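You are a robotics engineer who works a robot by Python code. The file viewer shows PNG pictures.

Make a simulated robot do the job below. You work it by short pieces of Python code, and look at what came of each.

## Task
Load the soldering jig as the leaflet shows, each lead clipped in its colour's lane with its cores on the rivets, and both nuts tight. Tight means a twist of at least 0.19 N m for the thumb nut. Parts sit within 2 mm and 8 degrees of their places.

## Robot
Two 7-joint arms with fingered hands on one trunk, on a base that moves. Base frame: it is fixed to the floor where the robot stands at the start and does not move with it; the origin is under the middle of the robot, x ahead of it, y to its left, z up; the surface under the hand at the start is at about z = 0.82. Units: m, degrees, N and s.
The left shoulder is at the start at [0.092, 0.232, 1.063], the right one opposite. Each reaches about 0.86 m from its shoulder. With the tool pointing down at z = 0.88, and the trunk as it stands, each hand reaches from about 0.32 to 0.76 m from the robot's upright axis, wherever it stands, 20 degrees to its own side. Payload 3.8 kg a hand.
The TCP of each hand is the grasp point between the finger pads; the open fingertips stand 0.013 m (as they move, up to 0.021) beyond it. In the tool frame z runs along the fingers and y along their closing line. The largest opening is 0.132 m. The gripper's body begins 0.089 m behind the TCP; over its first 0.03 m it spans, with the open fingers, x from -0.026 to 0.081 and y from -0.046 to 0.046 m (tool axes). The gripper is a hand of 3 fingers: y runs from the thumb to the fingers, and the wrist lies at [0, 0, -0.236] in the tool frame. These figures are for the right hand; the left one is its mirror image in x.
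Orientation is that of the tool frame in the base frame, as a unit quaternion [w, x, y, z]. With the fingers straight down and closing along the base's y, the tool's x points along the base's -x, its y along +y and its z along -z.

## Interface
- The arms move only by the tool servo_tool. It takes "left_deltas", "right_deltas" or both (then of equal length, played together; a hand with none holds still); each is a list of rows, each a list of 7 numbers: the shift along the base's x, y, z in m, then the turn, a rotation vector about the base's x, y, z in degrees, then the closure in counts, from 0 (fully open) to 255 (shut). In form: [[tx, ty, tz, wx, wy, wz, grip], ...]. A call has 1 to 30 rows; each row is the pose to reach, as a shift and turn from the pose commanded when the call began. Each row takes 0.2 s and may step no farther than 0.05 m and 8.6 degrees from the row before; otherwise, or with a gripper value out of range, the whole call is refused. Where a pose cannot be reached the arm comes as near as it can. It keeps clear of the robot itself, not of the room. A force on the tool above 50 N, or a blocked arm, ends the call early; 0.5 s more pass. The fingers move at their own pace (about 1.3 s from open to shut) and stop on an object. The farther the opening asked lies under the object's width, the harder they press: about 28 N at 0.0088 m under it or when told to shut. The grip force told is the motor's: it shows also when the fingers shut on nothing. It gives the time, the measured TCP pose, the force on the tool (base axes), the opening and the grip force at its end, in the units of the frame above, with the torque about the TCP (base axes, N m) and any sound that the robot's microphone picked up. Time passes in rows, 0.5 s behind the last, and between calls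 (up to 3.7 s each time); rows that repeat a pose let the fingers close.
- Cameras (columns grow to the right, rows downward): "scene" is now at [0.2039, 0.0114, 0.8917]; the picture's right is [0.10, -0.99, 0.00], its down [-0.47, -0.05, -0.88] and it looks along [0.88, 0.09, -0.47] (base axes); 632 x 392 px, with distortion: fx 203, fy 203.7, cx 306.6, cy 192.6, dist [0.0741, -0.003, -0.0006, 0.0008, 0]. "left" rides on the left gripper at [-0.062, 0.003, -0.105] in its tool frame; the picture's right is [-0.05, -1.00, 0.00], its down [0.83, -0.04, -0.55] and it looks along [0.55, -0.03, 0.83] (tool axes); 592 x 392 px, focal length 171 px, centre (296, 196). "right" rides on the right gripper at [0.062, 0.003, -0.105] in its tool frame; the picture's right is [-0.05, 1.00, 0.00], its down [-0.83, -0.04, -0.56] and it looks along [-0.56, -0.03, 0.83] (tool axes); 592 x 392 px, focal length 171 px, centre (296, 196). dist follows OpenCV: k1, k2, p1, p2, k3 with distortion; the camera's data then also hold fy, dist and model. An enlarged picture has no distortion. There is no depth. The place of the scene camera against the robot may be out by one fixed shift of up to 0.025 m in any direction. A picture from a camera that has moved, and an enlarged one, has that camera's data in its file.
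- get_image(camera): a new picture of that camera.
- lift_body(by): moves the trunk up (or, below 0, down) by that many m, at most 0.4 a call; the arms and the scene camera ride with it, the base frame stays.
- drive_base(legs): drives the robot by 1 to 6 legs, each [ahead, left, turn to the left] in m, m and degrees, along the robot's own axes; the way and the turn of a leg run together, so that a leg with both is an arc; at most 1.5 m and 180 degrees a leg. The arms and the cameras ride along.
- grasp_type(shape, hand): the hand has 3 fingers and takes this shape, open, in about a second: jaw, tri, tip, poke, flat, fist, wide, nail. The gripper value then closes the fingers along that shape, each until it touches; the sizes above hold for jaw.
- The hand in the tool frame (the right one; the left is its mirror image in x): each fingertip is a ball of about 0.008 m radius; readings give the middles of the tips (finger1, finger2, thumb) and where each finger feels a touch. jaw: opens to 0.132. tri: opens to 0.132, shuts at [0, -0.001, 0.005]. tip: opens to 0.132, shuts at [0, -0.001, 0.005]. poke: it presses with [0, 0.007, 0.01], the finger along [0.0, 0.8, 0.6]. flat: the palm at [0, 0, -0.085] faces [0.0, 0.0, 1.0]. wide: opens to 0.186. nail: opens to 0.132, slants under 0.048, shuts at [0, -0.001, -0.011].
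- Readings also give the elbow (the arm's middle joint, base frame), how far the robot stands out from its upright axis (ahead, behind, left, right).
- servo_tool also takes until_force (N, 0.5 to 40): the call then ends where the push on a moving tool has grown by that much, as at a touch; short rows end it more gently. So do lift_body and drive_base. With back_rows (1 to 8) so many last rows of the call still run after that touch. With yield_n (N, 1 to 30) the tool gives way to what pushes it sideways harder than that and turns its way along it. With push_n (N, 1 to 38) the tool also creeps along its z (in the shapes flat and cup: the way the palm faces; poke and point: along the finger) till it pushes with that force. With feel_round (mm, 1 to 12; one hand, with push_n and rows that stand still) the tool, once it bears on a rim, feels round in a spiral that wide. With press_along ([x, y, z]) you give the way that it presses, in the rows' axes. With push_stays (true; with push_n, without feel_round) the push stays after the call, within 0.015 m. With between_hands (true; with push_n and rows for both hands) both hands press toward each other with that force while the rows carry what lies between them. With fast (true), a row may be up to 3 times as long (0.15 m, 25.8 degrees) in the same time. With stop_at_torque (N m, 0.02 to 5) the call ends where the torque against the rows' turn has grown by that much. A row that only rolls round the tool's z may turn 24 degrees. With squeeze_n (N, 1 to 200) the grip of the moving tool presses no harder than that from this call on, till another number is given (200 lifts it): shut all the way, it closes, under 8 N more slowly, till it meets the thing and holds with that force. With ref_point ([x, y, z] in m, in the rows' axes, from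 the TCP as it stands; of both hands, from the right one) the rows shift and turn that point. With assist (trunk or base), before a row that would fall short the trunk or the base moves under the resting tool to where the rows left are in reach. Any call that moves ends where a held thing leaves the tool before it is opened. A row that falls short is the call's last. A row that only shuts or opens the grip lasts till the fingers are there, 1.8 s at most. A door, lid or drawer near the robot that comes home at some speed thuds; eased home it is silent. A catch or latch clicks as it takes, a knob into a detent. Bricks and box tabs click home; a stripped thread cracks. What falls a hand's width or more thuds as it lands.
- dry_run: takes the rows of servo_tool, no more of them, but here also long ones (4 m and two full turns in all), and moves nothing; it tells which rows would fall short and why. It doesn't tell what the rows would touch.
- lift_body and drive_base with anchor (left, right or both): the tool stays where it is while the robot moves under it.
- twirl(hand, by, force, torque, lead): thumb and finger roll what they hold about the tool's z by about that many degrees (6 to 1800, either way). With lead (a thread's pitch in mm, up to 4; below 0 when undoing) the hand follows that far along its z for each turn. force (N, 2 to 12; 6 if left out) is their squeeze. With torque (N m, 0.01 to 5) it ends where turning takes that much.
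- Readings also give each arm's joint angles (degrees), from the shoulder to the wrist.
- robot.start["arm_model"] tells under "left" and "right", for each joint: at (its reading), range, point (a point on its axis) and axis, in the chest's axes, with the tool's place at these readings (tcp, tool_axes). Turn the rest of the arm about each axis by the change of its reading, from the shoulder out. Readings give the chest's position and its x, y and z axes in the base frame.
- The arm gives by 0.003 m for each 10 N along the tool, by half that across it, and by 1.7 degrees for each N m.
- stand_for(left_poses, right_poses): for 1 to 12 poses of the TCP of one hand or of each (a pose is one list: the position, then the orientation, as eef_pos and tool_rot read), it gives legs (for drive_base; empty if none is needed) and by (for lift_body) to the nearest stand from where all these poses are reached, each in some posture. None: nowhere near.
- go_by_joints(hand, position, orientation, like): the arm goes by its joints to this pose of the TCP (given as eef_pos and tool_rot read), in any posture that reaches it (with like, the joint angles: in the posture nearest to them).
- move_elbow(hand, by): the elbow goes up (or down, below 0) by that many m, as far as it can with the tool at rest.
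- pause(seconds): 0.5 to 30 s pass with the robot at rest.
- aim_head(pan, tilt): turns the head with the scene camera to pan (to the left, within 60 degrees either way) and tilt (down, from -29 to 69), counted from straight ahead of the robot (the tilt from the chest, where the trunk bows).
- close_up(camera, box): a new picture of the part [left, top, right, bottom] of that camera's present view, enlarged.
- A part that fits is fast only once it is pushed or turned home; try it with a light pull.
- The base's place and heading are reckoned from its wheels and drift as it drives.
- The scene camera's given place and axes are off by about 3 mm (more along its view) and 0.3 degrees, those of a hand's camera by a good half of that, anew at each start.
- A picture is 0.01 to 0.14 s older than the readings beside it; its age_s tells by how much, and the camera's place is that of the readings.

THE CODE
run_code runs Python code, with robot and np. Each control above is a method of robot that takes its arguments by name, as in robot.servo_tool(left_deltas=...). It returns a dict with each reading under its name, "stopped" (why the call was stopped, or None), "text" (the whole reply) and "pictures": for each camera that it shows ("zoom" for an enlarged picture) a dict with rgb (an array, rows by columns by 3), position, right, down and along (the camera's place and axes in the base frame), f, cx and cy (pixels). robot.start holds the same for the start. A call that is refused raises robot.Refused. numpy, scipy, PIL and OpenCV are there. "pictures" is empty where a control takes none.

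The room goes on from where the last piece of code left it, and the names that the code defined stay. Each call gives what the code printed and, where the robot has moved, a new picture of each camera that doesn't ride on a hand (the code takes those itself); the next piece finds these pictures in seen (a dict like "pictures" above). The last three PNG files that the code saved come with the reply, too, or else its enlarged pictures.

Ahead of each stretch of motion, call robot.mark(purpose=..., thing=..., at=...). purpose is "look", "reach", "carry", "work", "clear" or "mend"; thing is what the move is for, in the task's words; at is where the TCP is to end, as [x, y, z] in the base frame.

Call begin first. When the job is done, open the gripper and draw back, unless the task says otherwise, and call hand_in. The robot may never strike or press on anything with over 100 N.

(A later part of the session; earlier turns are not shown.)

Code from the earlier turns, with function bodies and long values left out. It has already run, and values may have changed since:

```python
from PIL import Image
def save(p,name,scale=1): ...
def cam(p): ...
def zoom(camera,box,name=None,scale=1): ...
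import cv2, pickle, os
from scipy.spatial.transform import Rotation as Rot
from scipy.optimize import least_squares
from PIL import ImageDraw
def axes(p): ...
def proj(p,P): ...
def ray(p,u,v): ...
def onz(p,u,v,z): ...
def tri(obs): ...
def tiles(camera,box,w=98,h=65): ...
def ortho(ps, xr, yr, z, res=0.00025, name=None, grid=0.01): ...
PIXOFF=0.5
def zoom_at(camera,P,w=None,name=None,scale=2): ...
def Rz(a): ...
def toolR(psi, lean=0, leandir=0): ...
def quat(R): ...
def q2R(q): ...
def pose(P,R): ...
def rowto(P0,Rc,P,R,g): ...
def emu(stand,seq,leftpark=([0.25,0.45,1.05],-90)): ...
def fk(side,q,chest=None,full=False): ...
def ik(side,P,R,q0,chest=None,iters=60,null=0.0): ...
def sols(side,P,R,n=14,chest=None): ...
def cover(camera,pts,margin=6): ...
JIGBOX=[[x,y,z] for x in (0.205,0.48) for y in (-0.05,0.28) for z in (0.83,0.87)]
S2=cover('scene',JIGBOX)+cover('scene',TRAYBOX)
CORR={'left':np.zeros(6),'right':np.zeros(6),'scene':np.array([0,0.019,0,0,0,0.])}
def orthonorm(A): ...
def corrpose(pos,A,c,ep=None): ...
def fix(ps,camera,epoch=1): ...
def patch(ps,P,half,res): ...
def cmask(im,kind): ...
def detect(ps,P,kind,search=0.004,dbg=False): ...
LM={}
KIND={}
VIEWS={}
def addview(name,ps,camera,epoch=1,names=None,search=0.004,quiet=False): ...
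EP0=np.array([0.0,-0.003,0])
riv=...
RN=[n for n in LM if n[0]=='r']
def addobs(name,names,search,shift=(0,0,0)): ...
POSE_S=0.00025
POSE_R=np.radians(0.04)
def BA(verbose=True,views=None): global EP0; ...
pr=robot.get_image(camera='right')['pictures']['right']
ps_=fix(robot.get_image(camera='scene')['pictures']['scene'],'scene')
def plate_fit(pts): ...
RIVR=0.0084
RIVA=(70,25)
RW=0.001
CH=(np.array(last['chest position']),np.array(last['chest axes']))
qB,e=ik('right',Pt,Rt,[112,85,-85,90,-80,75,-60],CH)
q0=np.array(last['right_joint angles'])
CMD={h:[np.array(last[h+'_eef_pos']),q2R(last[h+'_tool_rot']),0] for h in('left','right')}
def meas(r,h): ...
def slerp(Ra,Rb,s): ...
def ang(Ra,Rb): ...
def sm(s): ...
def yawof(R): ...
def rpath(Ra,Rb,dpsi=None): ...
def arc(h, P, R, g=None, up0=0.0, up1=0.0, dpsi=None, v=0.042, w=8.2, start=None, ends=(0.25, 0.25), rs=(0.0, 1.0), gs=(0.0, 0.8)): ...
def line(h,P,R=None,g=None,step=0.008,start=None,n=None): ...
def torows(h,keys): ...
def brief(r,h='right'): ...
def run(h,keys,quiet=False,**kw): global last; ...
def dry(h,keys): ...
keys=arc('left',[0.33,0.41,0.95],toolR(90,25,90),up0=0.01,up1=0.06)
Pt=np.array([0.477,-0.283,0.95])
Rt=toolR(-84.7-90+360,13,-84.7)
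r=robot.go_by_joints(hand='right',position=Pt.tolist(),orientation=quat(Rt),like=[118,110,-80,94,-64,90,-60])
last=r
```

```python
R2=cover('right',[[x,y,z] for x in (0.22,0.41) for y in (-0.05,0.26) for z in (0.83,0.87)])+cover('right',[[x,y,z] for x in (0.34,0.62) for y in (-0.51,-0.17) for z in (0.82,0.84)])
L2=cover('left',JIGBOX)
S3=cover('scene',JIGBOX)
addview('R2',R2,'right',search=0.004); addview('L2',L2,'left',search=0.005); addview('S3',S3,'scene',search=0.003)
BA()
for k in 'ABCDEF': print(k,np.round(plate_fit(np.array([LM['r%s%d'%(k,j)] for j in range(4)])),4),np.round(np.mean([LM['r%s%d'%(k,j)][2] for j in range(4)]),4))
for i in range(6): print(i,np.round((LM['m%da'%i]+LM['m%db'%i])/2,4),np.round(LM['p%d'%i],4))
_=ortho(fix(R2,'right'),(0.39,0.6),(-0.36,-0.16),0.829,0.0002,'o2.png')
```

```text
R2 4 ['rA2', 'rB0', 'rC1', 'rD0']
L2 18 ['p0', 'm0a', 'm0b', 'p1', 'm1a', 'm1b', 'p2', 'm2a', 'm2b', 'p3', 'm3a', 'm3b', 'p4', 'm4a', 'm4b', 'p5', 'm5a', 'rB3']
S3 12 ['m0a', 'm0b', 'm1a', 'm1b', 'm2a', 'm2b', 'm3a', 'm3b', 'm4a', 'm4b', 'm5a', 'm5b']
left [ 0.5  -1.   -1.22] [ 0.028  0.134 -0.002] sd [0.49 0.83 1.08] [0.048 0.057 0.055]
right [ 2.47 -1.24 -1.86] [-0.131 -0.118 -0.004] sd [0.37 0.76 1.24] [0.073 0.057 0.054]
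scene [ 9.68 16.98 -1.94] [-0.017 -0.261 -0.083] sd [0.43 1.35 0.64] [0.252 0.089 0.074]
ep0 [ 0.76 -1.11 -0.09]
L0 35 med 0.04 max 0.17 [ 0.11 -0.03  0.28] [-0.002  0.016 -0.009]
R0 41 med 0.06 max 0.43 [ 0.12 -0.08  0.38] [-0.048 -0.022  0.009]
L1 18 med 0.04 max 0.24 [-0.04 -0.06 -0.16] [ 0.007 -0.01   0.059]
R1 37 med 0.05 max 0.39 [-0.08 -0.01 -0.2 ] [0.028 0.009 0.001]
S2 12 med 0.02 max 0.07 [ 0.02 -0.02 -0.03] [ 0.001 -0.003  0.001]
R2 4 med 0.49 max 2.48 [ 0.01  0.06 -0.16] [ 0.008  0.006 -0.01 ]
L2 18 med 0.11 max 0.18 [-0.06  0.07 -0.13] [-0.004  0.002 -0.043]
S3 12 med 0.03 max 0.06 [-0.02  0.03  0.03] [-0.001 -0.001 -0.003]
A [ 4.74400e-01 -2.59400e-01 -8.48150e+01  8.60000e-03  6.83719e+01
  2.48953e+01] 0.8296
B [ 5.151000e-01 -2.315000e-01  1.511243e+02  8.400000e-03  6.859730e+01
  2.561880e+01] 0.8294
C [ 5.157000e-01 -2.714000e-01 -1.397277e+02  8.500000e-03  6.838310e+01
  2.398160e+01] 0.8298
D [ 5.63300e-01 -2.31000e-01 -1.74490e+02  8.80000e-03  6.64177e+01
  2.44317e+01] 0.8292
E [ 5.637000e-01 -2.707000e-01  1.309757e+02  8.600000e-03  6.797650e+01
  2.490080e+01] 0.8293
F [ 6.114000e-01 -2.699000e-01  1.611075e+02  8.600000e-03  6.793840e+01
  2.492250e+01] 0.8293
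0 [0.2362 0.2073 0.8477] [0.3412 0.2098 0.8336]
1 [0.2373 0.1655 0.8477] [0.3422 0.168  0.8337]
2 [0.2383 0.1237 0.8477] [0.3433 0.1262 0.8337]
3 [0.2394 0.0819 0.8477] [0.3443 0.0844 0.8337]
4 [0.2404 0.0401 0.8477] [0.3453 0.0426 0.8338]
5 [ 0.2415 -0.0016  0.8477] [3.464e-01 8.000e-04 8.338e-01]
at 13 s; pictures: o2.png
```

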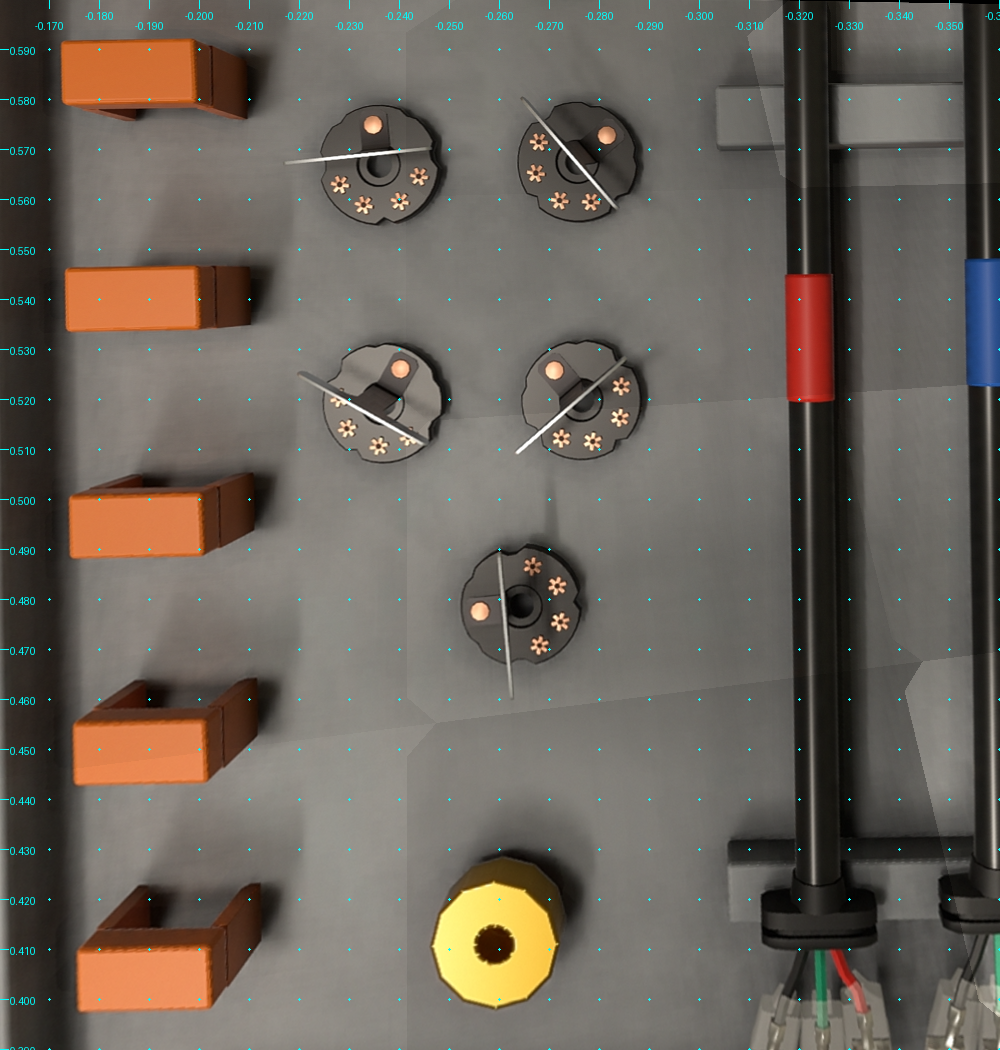

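```python
VIEWS['L2']['obs'].pop('rB3')
addobs('R2',RN,0.002,(0.0043,-0.005,0))
for n in ('rB0','rB3'): VIEWS['R2']['obs'].pop(n,None)
BA()
addobs('R2',[n for n in LM if n[0] in 'pm'],0.004)
BA()
def report():
    for k in 'ABCDEF':
        if 'r%s0'%k in LM: print(k,np.round(plate_fit(np.array([LM['r%s%d'%(k,j)] for j in range(4)])),4).tolist(),np.round(np.mean([LM['r%s%d'%(k,j)][2] for j in range(4)]),4))
    for i in range(6): print(i,np.round((LM['m%da'%i]+LM['m%db'%i])/2,4),np.round(LM['p%d'%i],4))
RIVR=0.0086;RIVA=(68,25);RW=1
report()
```

```text
R2 18
left [ 1.58 -2.39 -0.98] [ 0.06   0.209 -0.057] sd [0.49 0.83 1.02] [0.055 0.058 0.054]
right [-0.11 -1.71 -0.61] [-0.265 -0.049 -0.06 ] sd [0.35 0.67 1.15] [0.064 0.055 0.054]
scene [11.33 18.96 -0.93] [ 0.006 -0.35  -0.069] sd [0.43 1.3  0.63] [0.252 0.089 0.075]
ep0 [ 1.92 -1.08 -0.07]
L0 35 med 0.04 max 0.25 [ 0.07 -0.03  0.19] [ 0.007  0.009 -0.027]
R0 41 med 0.06 max 0.17 [ 0.07 -0.01  0.14] [-0.033 -0.021  0.022]
L1 18 med 0.04 max 0.23 [-0.03 -0.11 -0.15] [ 0.014 -0.009  0.039]
R1 37 med 0.05 max 0.21 [-0.07  0.01 -0.31] [ 0.022  0.006 -0.021]
S2 12 med 0.02 max 0.07 [ 0.02 -0.02 -0.03] [ 0.001 -0.004  0.001]
R2 18 med 0.04 max 0.12 [-0.   -0.04  0.12] [-0.003  0.011 -0.004]
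L2 17 med 0.12 max 0.16 [-0.    0.1  -0.05] [-0.018  0.011 -0.013]
S3 12 med 0.03 max 0.06 [-0.02  0.03  0.03] [-0.001 -0.002 -0.003]
R2 31
left [ 1.59 -2.27 -0.93] [ 0.084  0.197 -0.074] sd [0.48 0.82 1.01] [0.051 0.054 0.05 ]
right [-0.32 -1.87 -0.46] [-0.277 -0.005 -0.038] sd [0.28 0.63 1.11] [0.047 0.042 0.045]
scene [11.23 19.26 -1.05] [ 0.09  -0.335 -0.034] sd [0.43 1.29 0.63] [0.251 0.089 0.067]
ep0 [ 1.96 -1.01 -0.09]
L0 35 med 0.05 max 0.26 [ 0.06 -0.03  0.21] [ 0.003 -0.002 -0.034]
R0 41 med 0.05 max 0.16 [ 0.07 -0.02  0.18] [-0.026 -0.026  0.019]
L1 18 med 0.05 max 0.25 [-0.03 -0.15 -0.15] [ 0.016 -0.008  0.04 ]
R1 37 med 0.05 max 0.18 [-0.08  0.01 -0.38] [ 0.023 -0.011 -0.008]
S2 12 med 0.03 max 0.07 [ 0.02 -0.02 -0.03] [ 0.002 -0.004  0.002]
R2 31 med 0.07 max 1.61 [ 0.   -0.03  0.13] [-0.009  0.039 -0.014]
L2 17 med 0.13 max 0.17 [ 0.01  0.14 -0.07] [-0.015  0.02  -0.008]
S3 12 med 0.04 max 0.06 [-0.02  0.03  0.03] [ 0.    -0.001 -0.002]
A [0.4773, -0.2613, -84.73, 0.0086, 68.0086, 25.0008] 0.8271
B [0.5183, -0.2334, 151.0235, 0.0086, 68.0085, 25.0005] 0.827
C [0.5189, -0.2734, -139.0286, 0.0086, 68.0141, 24.9893] 0.8271
D [0.5662, -0.2325, -174.0625, 0.0086, 67.9981, 25.0046] 0.827
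E [0.5669, -0.2725, 131.0854, 0.0086, 68.0031, 25.0] 0.8271
F [0.6149, -0.2716, 161.1516, 0.0086, 68.0005, 24.9969] 0.8271
0 [0.2375 0.2066 0.8455] [0.3428 0.2094 0.8316]
1 [0.2387 0.1647 0.8455] [0.344  0.1675 0.8316]
2 [0.2398 0.1228 0.8455] [0.345  0.1255 0.8316]
3 [0.2409 0.0809 0.8455] [0.3462 0.0835 0.8316]
4 [0.242  0.0389 0.8455] [0.3473 0.0416 0.8316]
5 [ 0.2431 -0.003   0.8454] [ 3.485e-01 -3.000e-04  8.316e-01]
at 13 s; pictures: none, as the robot has not moved
```

```python
CMD['right']=[*meas(last,'right'),0]
Rg=toolR(-84.7-90+360,13,-84.7)
G=np.array([0.4773,-0.2613,0.838])
r=run('right',arc('right',G-0.035*Rg[:,2],Rg,g=222,v=0.02,gs=(0,0.6)))
print(r['text'])
pz=zoom_at('right',G+[0,0,0.015],w=200,name='z1.png')
pz=zoom_at('scene',G+[0,0,0.04],w=120,name='z2.png')
```

```text
t 14.6 stop: None | pos [ 0.4756 -0.2697  0.8699] err mm [-2.4 -0.6 -2.2] rot err [0.1 0.3 0.2] F [-0.5, -0.2, -0.2] M [0.02, 0.0, -0.01] w 0.0493 gf 0.1
   tips [[0.0125, 0.0273, 0.0051], [-0.0118, 0.027, 0.0048], [0.0006, -0.0405, 0.0033]] q [86.0, 108.6, -61.8, 96.3, -62.7, 77.4, -65.4]
   > right joints allow a turn about the tool's z of: [230.0, -100.0]
time_s: 14.6
left_eef_pos: [0.3289, 0.4101, 0.9515]
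left_tool_rot: [-0.152, -0.69, 0.691, -0.152]
left_force: [-0.4, 0.2, -0.1]
left_moment: [0.0, -0.01, 0.01]
left_grip_width: 0.132
left_grasp_force: 0.1
left_shape: jaw
left_fingertips: [[-0.0124, 0.0743, 0.0043], [0.012, 0.0729, 0.0045], [-0.0007, -0.0751, 0.0043]]
left_joint angles: [119.5, 74.2, -77.3, 76.4, -54.6, 91.8, 11.5]
left_elbow: [0.0344, 0.5316, 1.1257]
right_eef_pos: [0.4756, -0.2697, 0.8699]
right_tool_rot: [-0.114, 0.992, 0.047, -0.008]
right_force: [-0.5, -0.2, -0.2]
right_moment: [0.02, 0.0, -0.01]
right_grip_width: 0.0493
right_grasp_force: 0.1
right_shape: tip
right_fingertips: [[0.0125, 0.0273, 0.0051], [-0.0118, 0.027, 0.0048], [0.0006, -0.0405, 0.0033]]
right_joint angles: [86.0, 108.6, -61.8, 96.3, -62.7, 77.4, -65.4]
right_elbow: [0.2155, -0.4541, 1.1309]
right joints allow a turn about the tool's z of: [230.0, -100.0]
trunk travel left (down, up): [-0.35, 0.132]
robot x, y, heading: [-0.1218, -0.0022, 20.0]
stands out: [0.653, 0.28, 0.515, 0.609]
chest position: [-0.0775, 0.0153, 1.0491]
chest axes: [[0.8201, 0.3022, -0.4859], [-0.3458, 0.9383, 0.0], [0.456, 0.168, 0.874]]
head pan, tilt: [-21.9, 0.1]
at 15 s; pictures: scene, z1.png, z2.png
```

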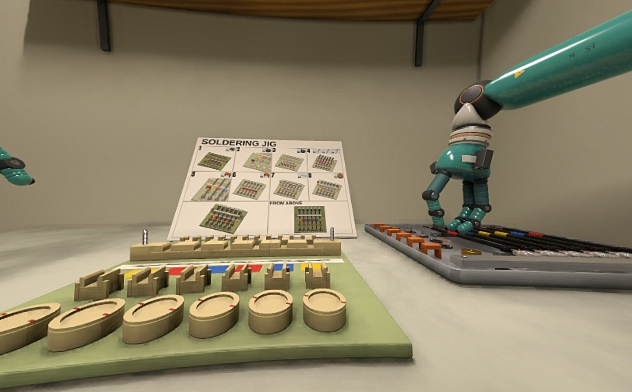

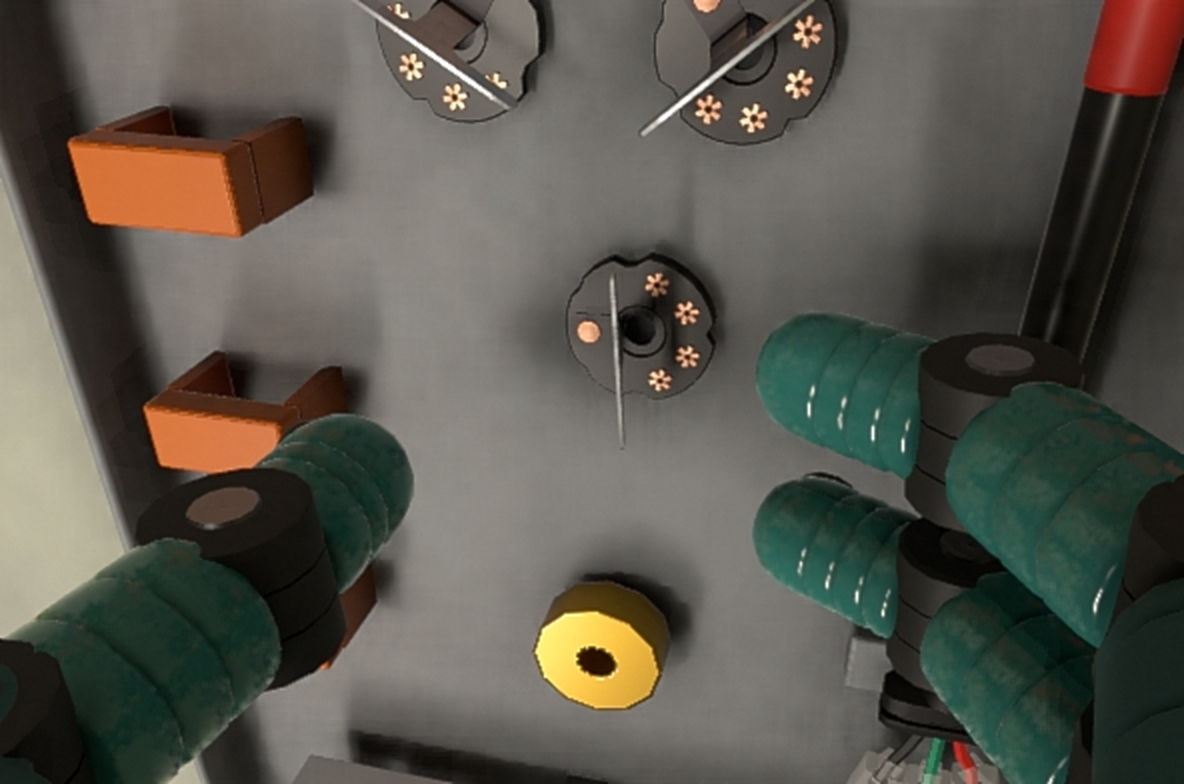

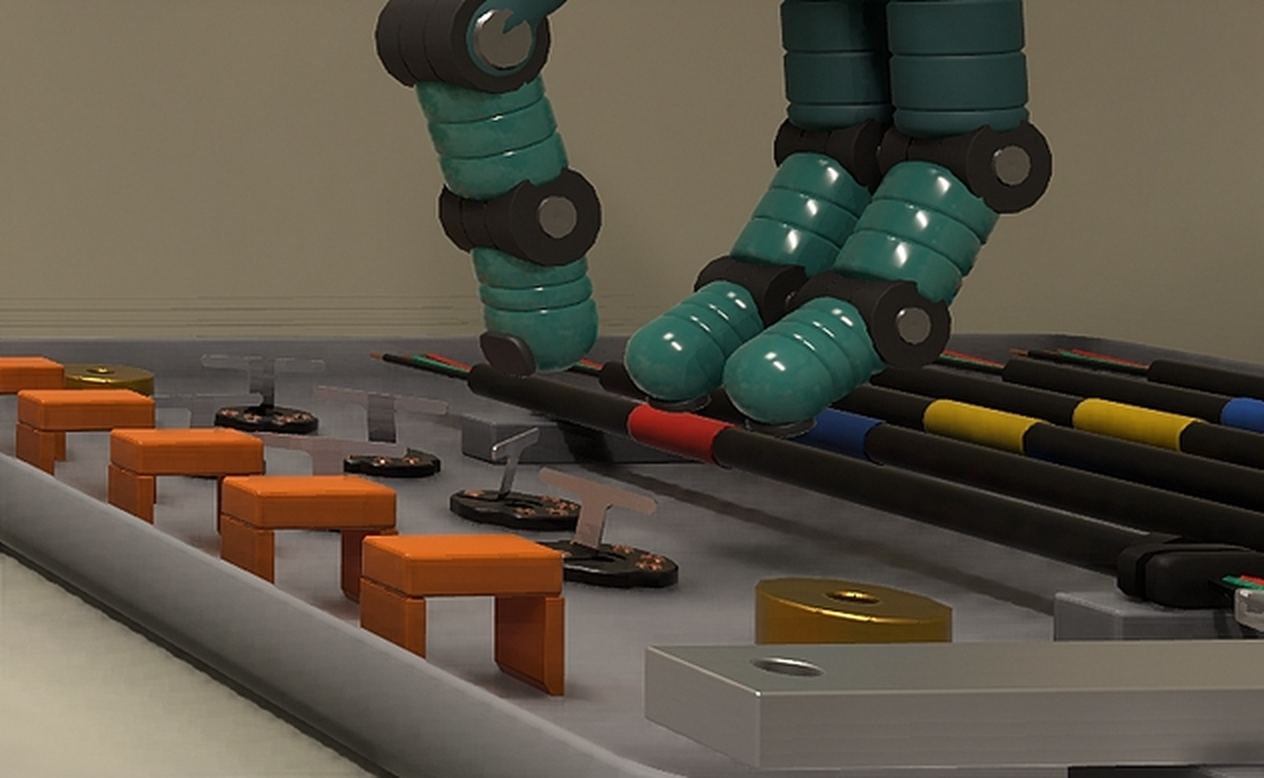

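```python
CMD['right'][0]=CMD['right'][0]-np.array([0.0019,0.0005,0.0014])
r=robot.get_image(camera='right'); print(r['text']); print(r.keys())
pz=zoom_at('right',G+[0,0,0.015],w=200,name='z1.png')
pz=zoom_at('scene',G+[0,0,0.04],w=120,name='z2.png')
```

```text
taken
dict_keys(['stopped', 'text', 'taken', 'pictures'])
at 15 s; pictures: z1.png, z2.png
```

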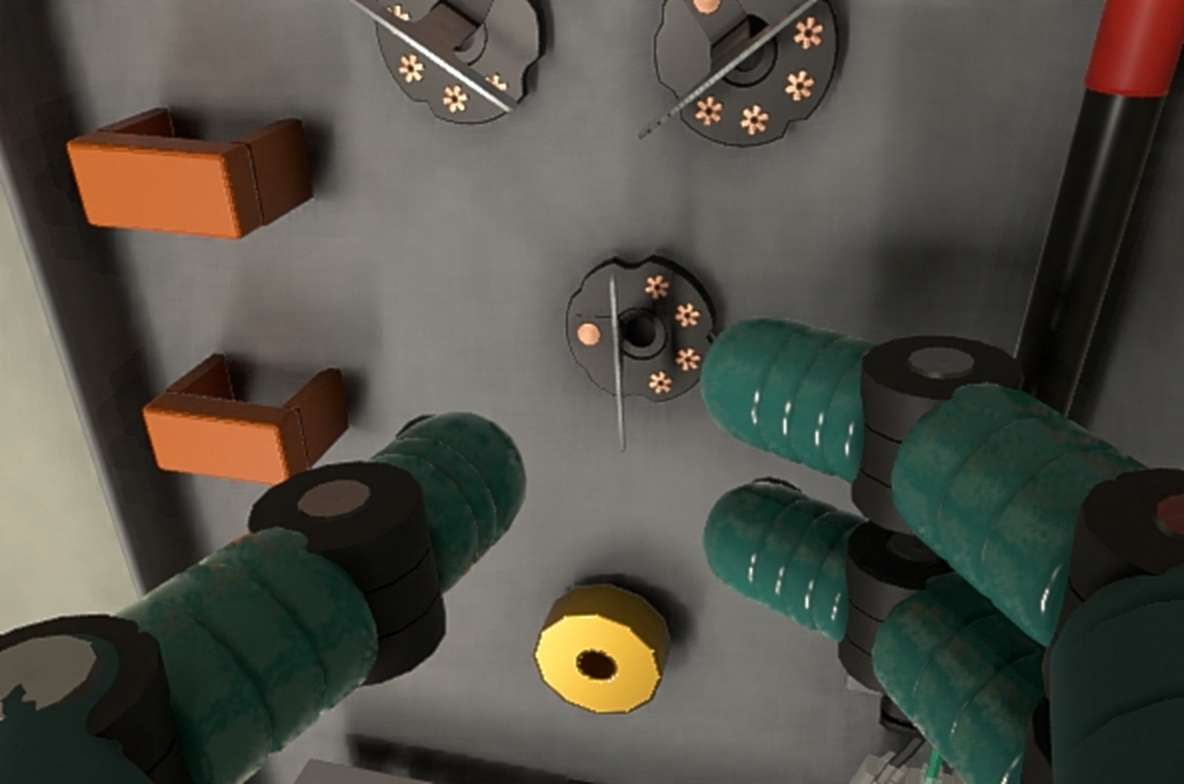

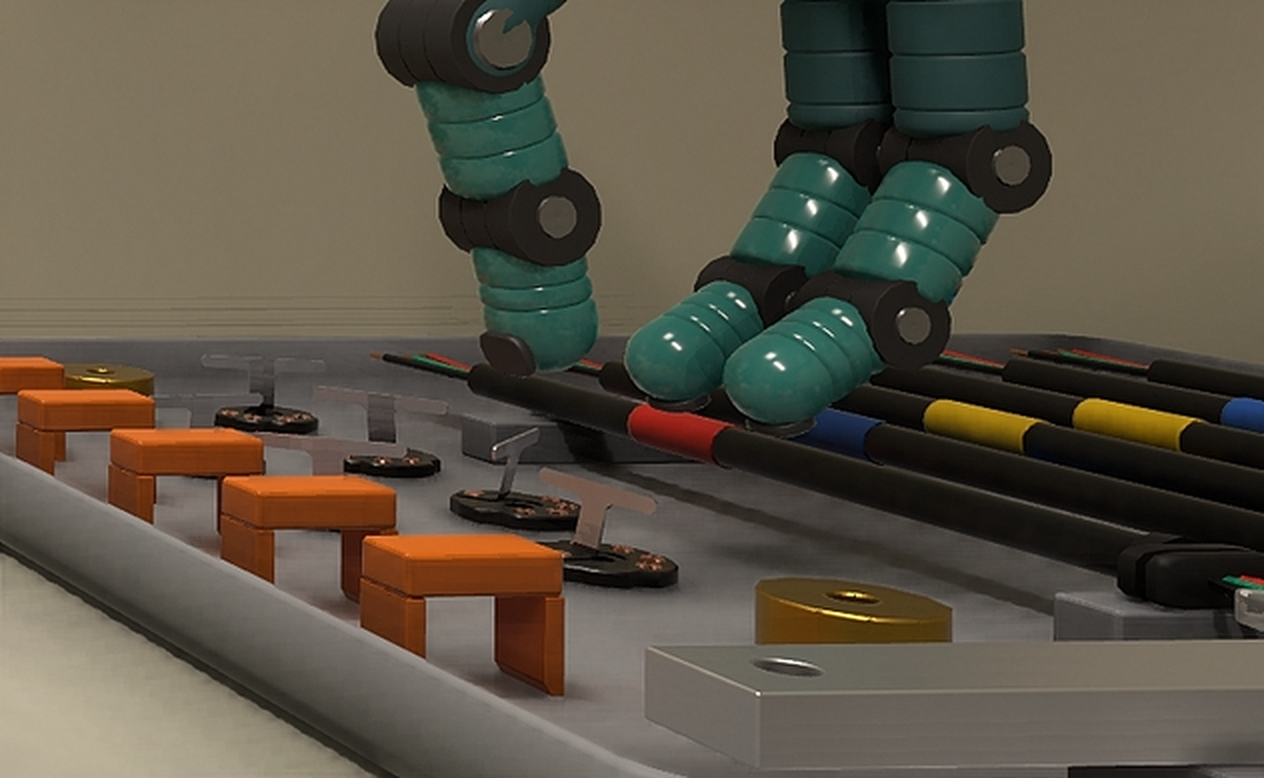

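```python
def crop(ps,P,half,name=None,lines=(),size=900,pts=(),gain=1.0):
    # re-aimed view of the point P out of corrected tiles; half = half width in m at P
    if isinstance(ps,dict): ps=[ps]
    o=np.asarray(ps[0]['position']); a=np.asarray(P,float)-o; d=np.linalg.norm(a); a/=d
    up=np.array([0,0,1.]) if abs(a[2])<0.8 else np.array([1.,0,0])
    rt=np.cross(a,up); rt/=np.linalg.norm(rt); dn=np.cross(a,rt)
    W,H=(size,size) if np.isscalar(size) else size
    v=dict(position=o,right=rt,down=dn,along=a,f=W/2/half*d,cx=W/2,cy=H/2)
    U,V=np.meshgrid(np.arange(W)+0.5,np.arange(H)+0.5)
    X=o+((U-W/2)/v['f'])[...,None]*rt+((V-H/2)/v['f'])[...,None]*dn+a
    out=np.zeros((H,W,3),np.uint8); best=np.full((H,W),-1e9)
    for p in ps:
        h,w=p['rgb'].shape[:2]
        c=proj(p,X[::40,::40])
        if c[...,0].max()<-30 or c[...,0].min()>w+30 or c[...,1].max()<-30 or c[...,1].min()>h+30: continue
        uv=proj(p,X).astype(np.float32)
        m=np.minimum(np.minimum(uv[...,0],w-1-uv[...,0]),np.minimum(uv[...,1],h-1-uv[...,1]))
        im=cv2.remap(np.asarray(p['rgb']).astype(np.uint8),uv[...,0]-PIXOFF,uv[...,1]-PIXOFF,cv2.INTER_CUBIC)
        s=(m>0)&(m>best); out[s]=im[s]; best[s]=m[s]
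    if gain!=1: out=(255*(out/255.)**(1/gain)).astype(np.uint8)
    v['rgb']=out.copy(); im=Image.fromarray(out); dr=ImageDraw.Draw(im)
    for L in lines:
        col=(0,255,255)
        if isinstance(L,tuple): L,col=L
        dr.line([tuple(q) for q in proj(v,np.array(L))],fill=col)
    for q in pts:
        u,w=proj(v,q); dr.line([u-5,w,u+5,w],fill=(255,0,255)); dr.line([u,w-5,u,w+5],fill=(255,0,255))
    v['im']=im
    if name: im.save(name)
    return v
def sheet(vs,name,cols=None):
    ims=[v['im'] if isinstance(v,dict) else v for v in vs]; cols=cols or len(ims); w,h=ims[0].size
    S=Image.new('RGB',(w*cols,h*int(np.ceil(len(ims)/cols))))
    for i,im in enumerate(ims): S.paste(im,(w*(i%cols),h*(i//cols)))
    S.save(name)
def circ(c,r,n=48,R=np.eye(3)):
    a=np.linspace(0,2*np.pi,n+1); return np.asarray(c)+np.c_[r*np.cos(a),r*np.sin(a),0*a]@R.T
def box3(c,half,R=np.eye(3)):
    s=np.array([[-1,-1,-1],[1,-1,-1],[1,1,-1],[-1,1,-1],[-1,-1,-1],[-1,-1,1],[1,-1,1],[1,-1,-1],[1,-1,1],[1,1,1],[1,1,-1],[1,1,1],[-1,1,1],[-1,1,-1],[-1,1,1],[-1,-1,1]])
    return np.asarray(c)+(s*half)@R.T
TG=dict(foot=-0.003,top=-0.0003,h=0.013,bar=0.0035,half=0.014,stem=0.003)
def plate_lines(c,R):
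    g=TG; xb=lambda z: g['foot']+(g['top']-g['foot'])*z/g['h']; zb=g['h']-g['bar']
    T=np.array([[xb(0),g['stem'],0],[xb(zb),g['stem'],zb],[xb(zb),g['half'],zb],[xb(g['h']),g['half'],g['h']],[xb(g['h']),-g['half'],g['h']],[xb(zb),-g['half'],zb],[xb(zb),-g['stem'],zb],[xb(0),-g['stem'],0]])
    return [circ(c,0.012,R=R),circ(c-R[:,2]*0.002,0.012,R=R),c+T@R.T]
def snap(camera,pts,margin=6): return cover(camera,pts,margin)
def around(P,d): return [np.asarray(P)+d*np.array([a,b,c]) for a in(-1,1) for b in(-1,1) for c in(-1,1)]
R3=cover('right',[[x,y,z] for x in (0.44,0.55) for y in (-0.30,-0.2) for z in (0.82,0.87)])
S4=cover('scene',JIGBOX)+cover('scene',[[x,y,z] for x in (0.44,0.63) for y in (-0.32,-0.17) for z in (0.82,0.9)])
addview('R3',R3,'right',names=RN,search=0.002); addview('S4',S4,'scene',names=[n for n in LM if n[0]=='m'],search=0.003)
BA(); report()
def plate_pose(k):
    pts=np.array([LM['r%s%d'%(k,j)] for j in range(4)]); x=plate_fit(pts); return np.array([x[0],x[1],pts[:,2].mean()-0.0003]),x[2]
vs=[]
for k in 'AC':
    c,hd=plate_pose(k)
    for v in ('S4','R3','L0'):
        V=VIEWS[v]; vs.append(crop(fix(V['ps'],V['cam'],V['epoch']),c+[0,0,0.005],0.02,lines=plate_lines(c,Rz(hd)),size=480,gain=1.5))
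sheet(vs,'c1.png',3)
```

```text
R3 14 ['rA0', 'rA1', 'rA2', 'rA3', 'rB1', 'rB2', 'rC0', 'rC1', 'rC2', 'rC3', 'rD1', 'rD2', 'rE0', 'rE1']
S4 12 ['m0a', 'm0b', 'm1a', 'm1b', 'm2a', 'm2b', 'm3a', 'm3b', 'm4a', 'm4b', 'm5a', 'm5b']
left [ 1.47 -1.72 -1.48] [ 0.085  0.167 -0.065] sd [0.47 0.84 1.05] [0.051 0.054 0.05 ]
right [-0.21 -1.76 -1.47] [-0.27  -0.02  -0.009] sd [0.29 0.64 1.17] [0.049 0.042 0.044]
scene [11.1  18.63 -1.59] [ 0.094 -0.307 -0.02 ] sd [0.4  1.32 0.62] [0.246 0.083 0.062]
ep0 [ 1.88 -1.26 -0.09]
L0 35 med 0.06 max 0.30 [ 0.06 -0.02  0.23] [-0.001 -0.001 -0.032]
R0 41 med 0.06 max 0.17 [ 0.07 -0.04  0.26] [-0.019 -0.028  0.019]
L1 18 med 0.05 max 0.26 [-0.04 -0.11 -0.15] [ 0.01  -0.01   0.044]
R1 37 med 0.05 max 0.18 [-0.08 -0.02 -0.3 ] [ 0.028 -0.009 -0.005]
S2 12 med 0.03 max 0.05 [ 0.01 -0.02 -0.02] [ 0.002 -0.003  0.002]
R2 31 med 0.07 max 1.61 [0.01 0.39 0.78] [-0.054  0.033 -0.015]
L2 17 med 0.13 max 0.18 [ 0.01  0.09 -0.1 ] [-0.005  0.02  -0.013]
S3 12 med 0.03 max 0.05 [-0.03  0.02  0.03] [ 0.    -0.001 -0.002]
R3 14 med 0.03 max 0.06 [-0.   -0.34 -0.78] [0.027 0.004 0.   ]
S4 12 med 0.03 max 0.05 [ 0.02  0.   -0.02] [-0.    -0.001 -0.   ]
A [0.4769, -0.2615, -84.6975, 0.0086, 68.0122, 24.9999] 0.8275
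B [0.5179, -0.2336, 151.0145, 0.0086, 68.0098, 25.0007] 0.8275
C [0.5185, -0.2736, -139.047, 0.0086, 68.0082, 24.9943] 0.8276
D [0.5659, -0.2327, -174.0965, 0.0086, 67.9994, 25.0051] 0.8275
E [0.5665, -0.2727, 130.9581, 0.0086, 68.0049, 25.0043] 0.8275
F [0.6146, -0.2719, 161.1007, 0.0086, 68.0024, 24.9971] 0.8275
0 [0.2372 0.2068 0.8462] [0.3426 0.2095 0.8322]
1 [0.2383 0.1649 0.8462] [0.3436 0.1676 0.8322]
2 [0.2394 0.1229 0.8461] [0.3447 0.1256 0.8322]
3 [0.2405 0.081  0.8461] [0.3458 0.0836 0.8321]
4 [0.2416 0.039  0.8461] [0.3469 0.0416 0.8321]
5 [ 0.2427 -0.0029  0.846 ] [ 3.481e-01 -2.000e-04  8.321e-01]
at 15 s; pictures: c1.png
```

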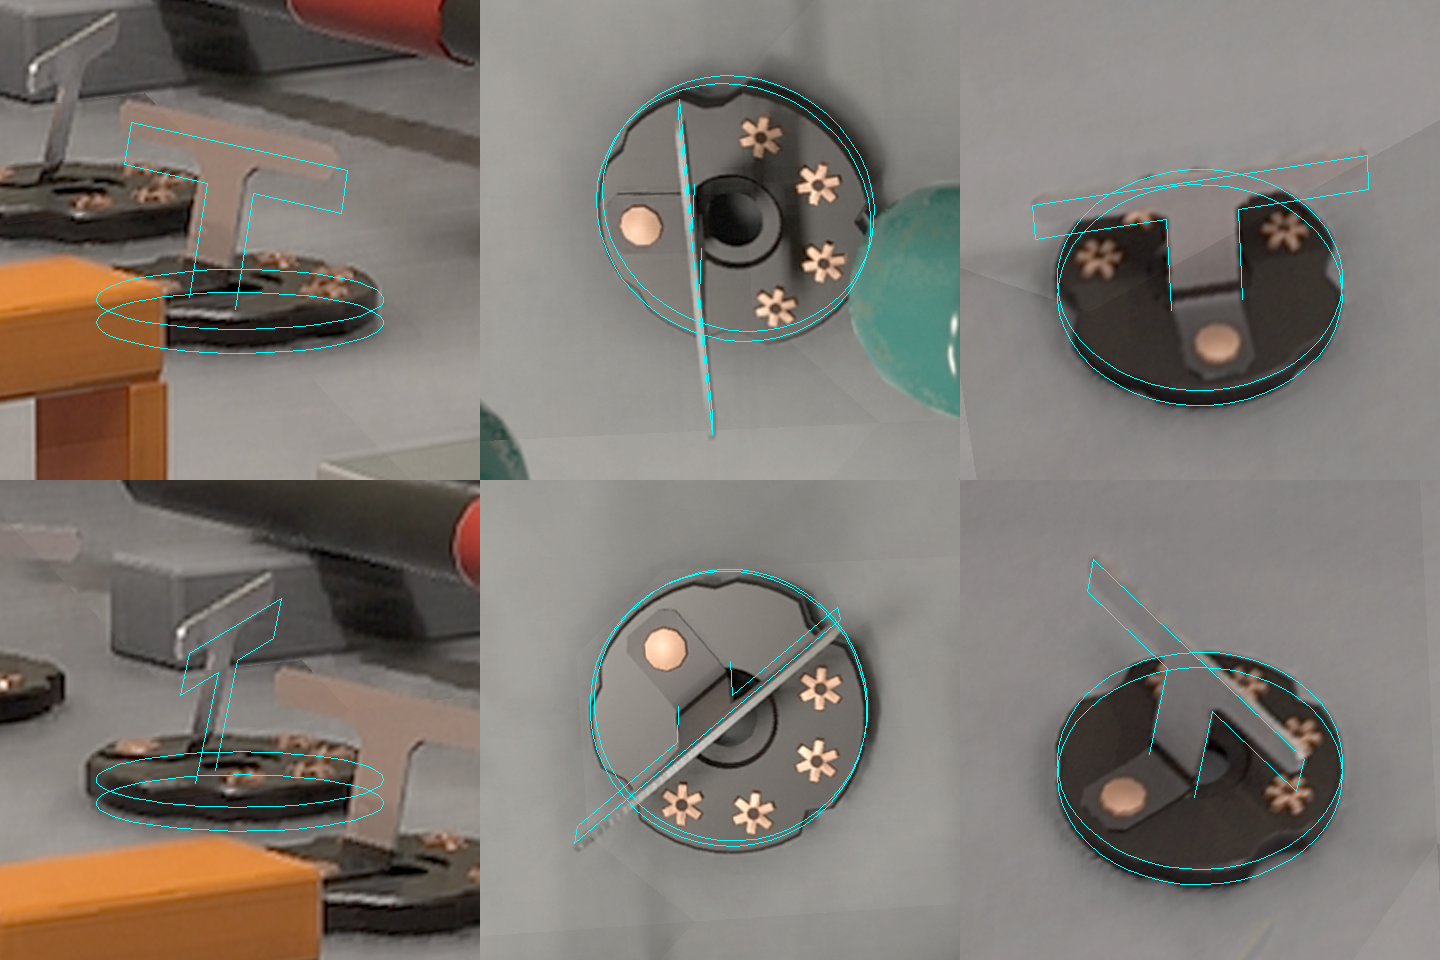

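```python
def pnp(V,lm=None,prior=True,sp=0.001,sr=0.1):
    lm=lm or LM; ns=[n for n in V['obs'] if n in lm]; X=np.array([lm[n] for n in ns]); D=np.array([V['obs'][n] for n in ns])
    def f(x):
        pos,A=corrpose(V['pos'],V['A'],CORR[V['cam']]+x,EP0 if V['epoch']==0 else None); q=(X-pos)@A.T
        return np.r_[(np.cross(q,D)/(0.00006+0.0002*np.linalg.norm(q,axis=1)[:,None])).ravel(),x[:3]/sp,x[3:]/np.radians(sr)]
    s=least_squares(f,np.zeros(6),loss='soft_l1',f_scale=2,x_scale=1e-3)
    return corrpose(V['pos'],V['A'],CORR[V['cam']]+s.x,EP0 if V['epoch']==0 else None),s.x
cm={'R2':(np.array([0.477,-0.283,0.95]),Rt),'R3':(CMD['right'][0],CMD['right'][1])}
for v in ('R2','R3'):
    V=VIEWS[v]; (pos,A),x=pnp(V); P,R=cm[v]
    print(v,'given cam in cmd tool frame',np.round((V['pos']-P)@R*1e3,2),'pnp',np.round((pos-P)@R*1e3,2),'\n',np.round(V['A']@R,4).tolist(),'\n',np.round(A@R,4).tolist())
for v in VIEWS: print(v,VIEWS[v]['pos'],np.unique(np.array([p['position'] for p in VIEWS[v]['ps']]),axis=0).tolist())
print(cam(robot.get_image(camera='left')['pictures']['left']))
```

```text
R2 given cam in cmd tool frame [  62.      3.95 -106.21] pnp [  63.49    3.86 -106.  ] 
 [[-0.0477, 0.9989, 0.0013], [-0.8328, -0.039, -0.5522], [-0.5515, -0.0274, 0.8337]] 
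 [[-0.0472, 0.9989, 0.0014], [-0.8298, -0.0384, -0.5568], [-0.5561, -0.0275, 0.8307]]
R3 given cam in cmd tool frame [  61.24    3.58 -104.68] pnp [  64.32    3.47 -105.41] 
 [[-0.0507, 0.9987, 0.0012], [-0.8283, -0.0414, -0.5587], [-0.5579, -0.0294, 0.8294]] 
 [[-0.0507, 0.9987, 0.0012], [-0.8257, -0.0413, -0.5626], [-0.5618, -0.0295, 0.8267]]
L0 [0.5008 0.0186 1.1658] [[0.5008, 0.0186, 1.1658]]
R0 [ 0.2708 -0.2831  1.234 ] [[0.2708, -0.2831, 1.234]]
L1 [0.3425 0.1876 1.1657] [[0.3425, 0.1876, 1.1657]]
R1 [ 0.2313 -0.1739  1.2334] [[0.2313, -0.1739, 1.2334]]
S2 [0.0799 0.0261 0.9489] [[0.0799, 0.0261, 0.9489]]
R2 [ 0.5413 -0.3049  1.0526] [[0.5413, -0.3049, 1.0526]]
L2 [0.3251 0.5098 1.0204] [[0.3251, 0.5098, 1.0204]]
S3 [0.0799 0.0261 0.9489] [[0.0799, 0.0261, 0.9489]]
R3 [ 0.5396 -0.2909  0.9719] [[0.5396, -0.2909, 0.9719]]
S4 [0.0799 0.0261 0.9489] [[0.0799, 0.0261, 0.9489]]
{'position': [0.3251, 0.5099, 1.0204], 'right': [0.9986, 0.0482, -0.021], 'down': [0.0431, -0.5207, 0.8527], 'along': [0.0302, -0.8524, -0.522], 'f': 171.0, 'cx': 296.0, 'cy': 196.0, 'age_s': 0.045}
at 15 s; pictures: none, as the robot has not moved
```

```python
MT=np.array([0.062,0.003,-0.105])
MA=orthonorm(np.array([[-0.0511,0.9987,0],[-0.8301,-0.0425,-0.5559],[-0.5552,-0.0284,0.8312]]))
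def tool_from_cam(pos,A):   # nominal mount, pose as given or true with CORR taken out
    R=A.T@MA; return pos-R@MT,R
def blend(V,Pc,w=0.6):
    R=V['A'].T@MA; V['given']=V['pos'].copy(); V['pos']=w*(Pc+R@MT)+(1-w)*V['pos']; V['Pc']=np.array(Pc)
    V['ps']=[dict(p,position=V['pos']) for p in V['ps']]; V['sp']=0.0004
blend(VIEWS['R2'],cm['R2'][0]); blend(VIEWS['R3'],cm['R3'][0])
VIEWS['R2']['obs']={n:o for n,o in VIEWS['R2']['obs'].items() if n not in('m5a','m5b')}
def BA(verbose=True,views=None):
    global EP0
    vs=[v for v in (views or VIEWS) if VIEWS[v]['obs']]
    cnt={}
    for v in vs:
        for n in VIEWS[v]['obs']: cnt[n]=cnt.get(n,0)+1
    ns=[n for n in cnt if cnt[n]>=2]; idx={n:i for i,n in enumerate(ns)}
    cams=['left','right','scene']
    x0=np.r_[np.concatenate([CORR[c] for c in cams]),EP0,np.concatenate([VIEWS[v].get('d',np.zeros(6)) for v in vs]),np.concatenate([LM[n] for n in ns])]
    D=[(np.array([idx[n] for n in VIEWS[v]['obs'] if n in idx],int),np.array([VIEWS[v]['obs'][n] for n in VIEWS[v]['obs'] if n in idx]).reshape(-1,3)) for v in vs]
    SG=np.array([[VIEWS[v].get('sp',0.0001 if VIEWS[v]['cam']=='scene' else 0.0006)]*3+[np.radians(0.02 if VIEWS[v]['cam']=='scene' else 0.05)]*3 for v in vs])
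    def res(x,parts=False):
        X=x[21+6*len(vs):].reshape(-1,3); out=[]
        for k,v in enumerate(vs):
            V=VIEWS[v]; c=x[6*cams.index(V['cam']):][:6]+x[21+6*k:][:6]
            pos,A=corrpose(V['pos'],V['A'],c,x[18:21] if V['epoch']==0 else None)
            q=(X[D[k][0]]-pos)@A.T; e=np.cross(q,D[k][1]); rn=np.linalg.norm(q,axis=1)[:,None]
            out.append(e if parts else (e/(0.00006+0.0002*rn)).ravel())
        if parts: return out
        for i,c in enumerate(cams):
            out.append(x[6*i:6*i+3]/(0.0017 if i<2 else 0.02)); out.append(x[6*i+3:6*i+6]/np.radians(0.17 if i<2 else 0.3))
        out.append(x[18:21]/[0.01,0.01,0.02])
        out.append((x[21:21+6*len(vs)].reshape(-1,6)/SG).ravel())
        return np.concatenate(out)
    s=least_squares(res,x0,loss='soft_l1',f_scale=2.0,x_scale=1e-3,max_nfev=30)
    x=s.x
    for i,c in enumerate(cams): CORR[c]=x[6*i:6*i+6].copy()
    EP0=x[18:21].copy()
    for n in ns: LM[n]=x[21+6*len(vs)+3*idx[n]:][:3].copy()
    for k,v in enumerate(vs): VIEWS[v]['d']=x[21+6*k:][:6].copy()
    sd=np.sqrt(np.diag(np.linalg.inv(s.jac.T@s.jac)))
    if verbose:
        for i,c in enumerate(cams): print(c,np.round(CORR[c][:3]*1e3,2),np.round(np.degrees(CORR[c][3:]),3),'sd',np.round(sd[6*i:6*i+3]*1e3,2),np.round(np.degrees(sd[6*i+3:6*i+6]),3))
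        for k,(v,e) in enumerate(zip(vs,res(x,True))):
            en=np.linalg.norm(e,axis=1)*1e3
            if len(e): print(v,len(e),'med %.2f max %.2f'%(np.median(en),en.max()),np.round(x[21+6*k:][:3]*1e3,2),np.round(np.degrees(x[21+6*k+3:][:3]),3))
def vfix(v,ps=None):
    V=VIEWS[v] if isinstance(v,str) else v
    pos,A=corrpose(V['pos'],V['A'],CORR[V['cam']]+V.get('d',np.zeros(6)),EP0 if V['epoch']==0 else None)
    return [dict(p,position=pos,right=A[0],down=A[1],along=A[2]) for p in (ps or V['ps'])]
def vtool(v):
    V=VIEWS[v] if isinstance(v,str) else v
    return tool_from_cam(*corrpose(V['pos'],V['A'],V.get('d',np.zeros(6))))
addobs('S4',[n for n in RN if n[1] in 'AC'],0.006)
print([n for n in VIEWS['S4']['obs'] if n[0]=='r'])
for n in RN: VIEWS['S4']['obs'].pop(n,None)
BA(); report()
print(vtool('R3')[0],CMD['right'][0])
R3f=tiles('right',[150,120,450,330])
Pt3,Rt3=vtool('R3')
a=crop(vfix('R3',R3f),Pt3+Rt3@[0,0,-0.005],0.06,'c1.png',size=(1200,800))
b=crop(vfix('S4'),Pt3+Rt3@[0,0,-0.01],0.06,'c2.png',size=(1200,800))
```

```text
S4 12
[]
left [ 1.45 -1.86 -1.41] [ 0.082  0.155 -0.047] sd [0.66 0.95 1.12] [0.057 0.066 0.063]
right [ 0.02 -1.43 -1.21] [-0.257 -0.028 -0.001] sd [0.41 0.72 1.16] [0.051 0.05  0.061]
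scene [10.87 18.72 -1.47] [ 0.096 -0.298 -0.026] sd [0.54 1.37 0.71] [0.246 0.093 0.062]
L0 35 med 0.06 max 0.30 [ 0.11 -0.13  0.24] [ 0.006 -0.007 -0.039]
R0 41 med 0.05 max 0.16 [ 0.1  -0.24  0.41] [-0.023 -0.021  0.016]
L1 18 med 0.05 max 0.24 [-0.09 -0.24 -0.2 ] [-0.002 -0.009  0.048]
R1 37 med 0.05 max 0.18 [-0.1  -0.23 -0.29] [ 0.037 -0.003 -0.002]
S2 12 med 0.02 max 0.05 [ 0.   -0.02 -0.01] [ 0.002 -0.002  0.002]
R2 31 med 0.07 max 1.61 [0.18 0.24 0.27] [-0.037  0.023 -0.015]
L2 17 med 0.13 max 0.17 [ 0.15  0.16 -0.21] [ 0.002  0.029 -0.011]
S3 12 med 0.03 max 0.04 [-0.02  0.02  0.02] [-0.    -0.    -0.001]
R3 14 med 0.03 max 0.05 [-0.18 -0.1  -0.41] [ 0.005 -0.001  0.001]
S4 12 med 0.03 max 0.05 [ 0.01  0.   -0.01] [-0.001  0.    -0.   ]
A [0.4768, -0.2612, -84.6985, 0.0086, 68.0116, 24.9989] 0.8275
B [0.5177, -0.2333, 150.9946, 0.0086, 68.0092, 25.0] 0.8275
C [0.5183, -0.2733, -139.0632, 0.0086, 68.0072, 24.9937] 0.8276
D [0.5656, -0.2325, -174.1196, 0.0086, 67.9974, 25.005] 0.8275
E [0.5663, -0.2725, 130.9667, 0.0086, 68.0034, 25.003] 0.8275
F [0.6143, -0.2716, 161.0795, 0.0086, 68.0012, 24.9966] 0.8275
0 [0.2373 0.2069 0.8461] [0.3426 0.2096 0.8321]
1 [0.2384 0.165  0.8461] [0.3437 0.1677 0.8321]
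2 [0.2395 0.1231 0.8461] [0.3448 0.1257 0.8321]
3 [0.2406 0.0811 0.846 ] [0.3459 0.0837 0.8321]
4 [0.2416 0.0392 0.846 ] [0.3469 0.0418 0.8321]
5 [ 0.2427 -0.0027  0.8459] [ 3.481e-01 -1.000e-04  8.321e-01]
[ 0.47602329 -0.26972014  0.87093168] [ 0.47612726 -0.26963963  0.87070295]
at 15 s; pictures: c1.png, c2.png
```

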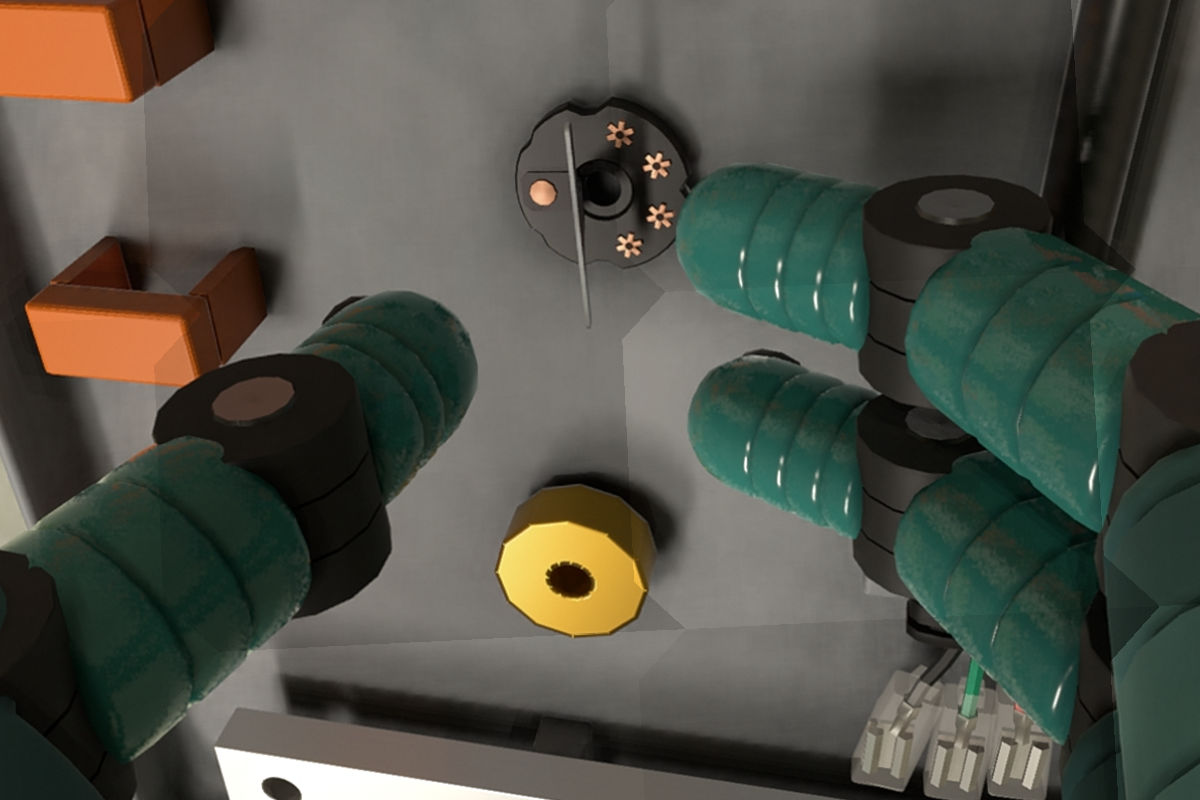

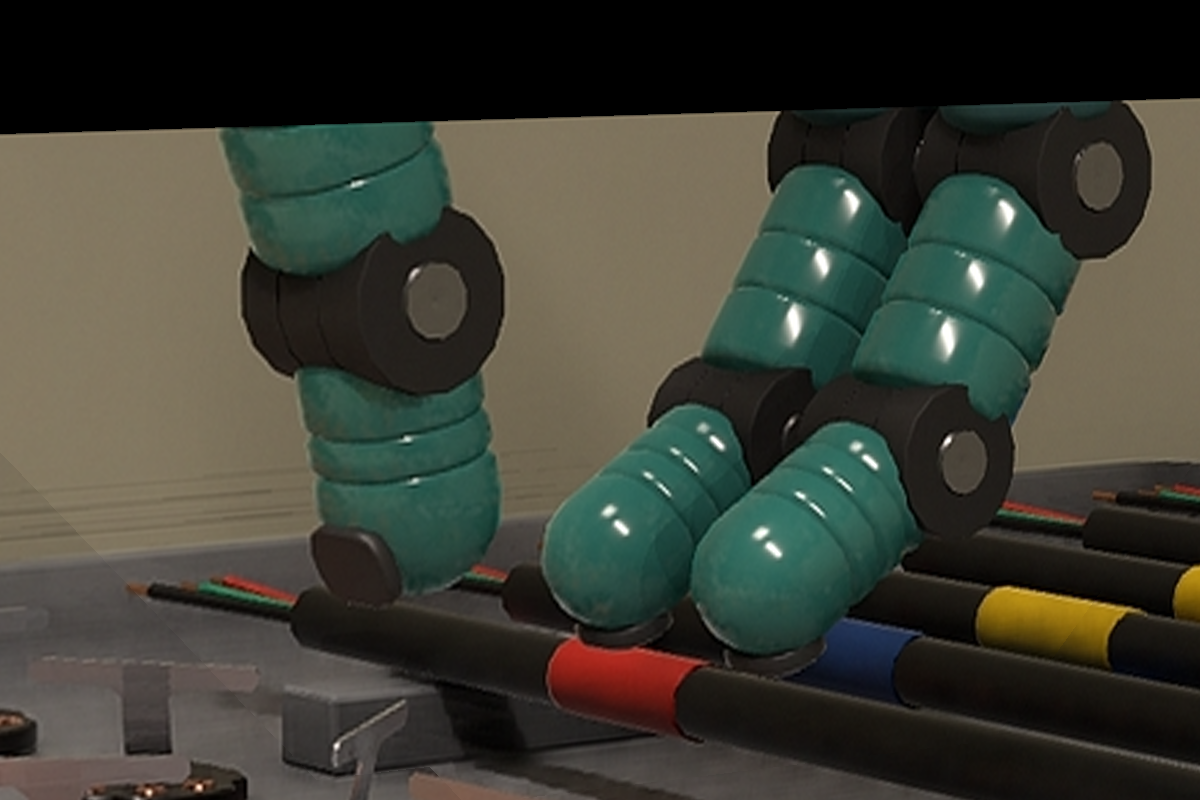

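```python
T=lambda X: np.round((X-Pt3)@Rt3*1e3,1)
for n,ua,ub in (('f1',(755,240),(619,555)),('f2',(759,425),(771,577)),('th',(393,375),(408,510))):
    X,e=tri([(a,*ua),(b,*ub)]); print(n,T(X),np.round(np.array(e)*1e3,2))
def ontoolx(v,u,w,x,P=None,R=None):
    P=Pt3 if P is None else P; R=Rt3 if R is None else R
    d=ray(v,u,w); o=v['position']; return o+d*(x-(o-P)@R[:,0])/(d@R[:,0])
for n,v,uv,x in (('f1 ball',a,(755,240),0.012),('f2 ball',a,(759,425),-0.012),('th ball',a,(393,375),0),('f1 knuckle',a,(955,205),0.022),('f2 knuckle',b,(963,461),-0.022),('f2 kn2',b,(1098,175),-0.023),('th kn',a,(253,399),0.011),('th kn',b,(436,300),-0.011),('f2 nail low',b,(775,676),-0.012),('th nail low',b,(360,604),0)):
    print(n,T(ontoolx(v,*uv,x)))
```

```text
f1 [11.7 16.8  4.4] [0.29 0.29]
f2 [-11.1  16.9   4.4] [0.13 0.13]
th [ -0.3 -22.2   4.4] [0.11 0.11]
f1 ball [12.  16.9  3.2]
f2 ball [-12.   17.2   5.6]
th ball [  0.  -21.9   3.7]
f1 knuckle [ 22.   31.2 -14.7]
f2 knuckle [-22.   30.  -10.3]
f2 kn2 [-23.   41.6 -41.9]
th kn [ 11.  -29.7 -17. ]
th kn [-11.  -32.1 -15.1]
f2 nail low [-12.   18.7  14.2]
th nail low [  0.  -25.9  14.2]
at 15 s; pictures: none, as the robot has not moved
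```

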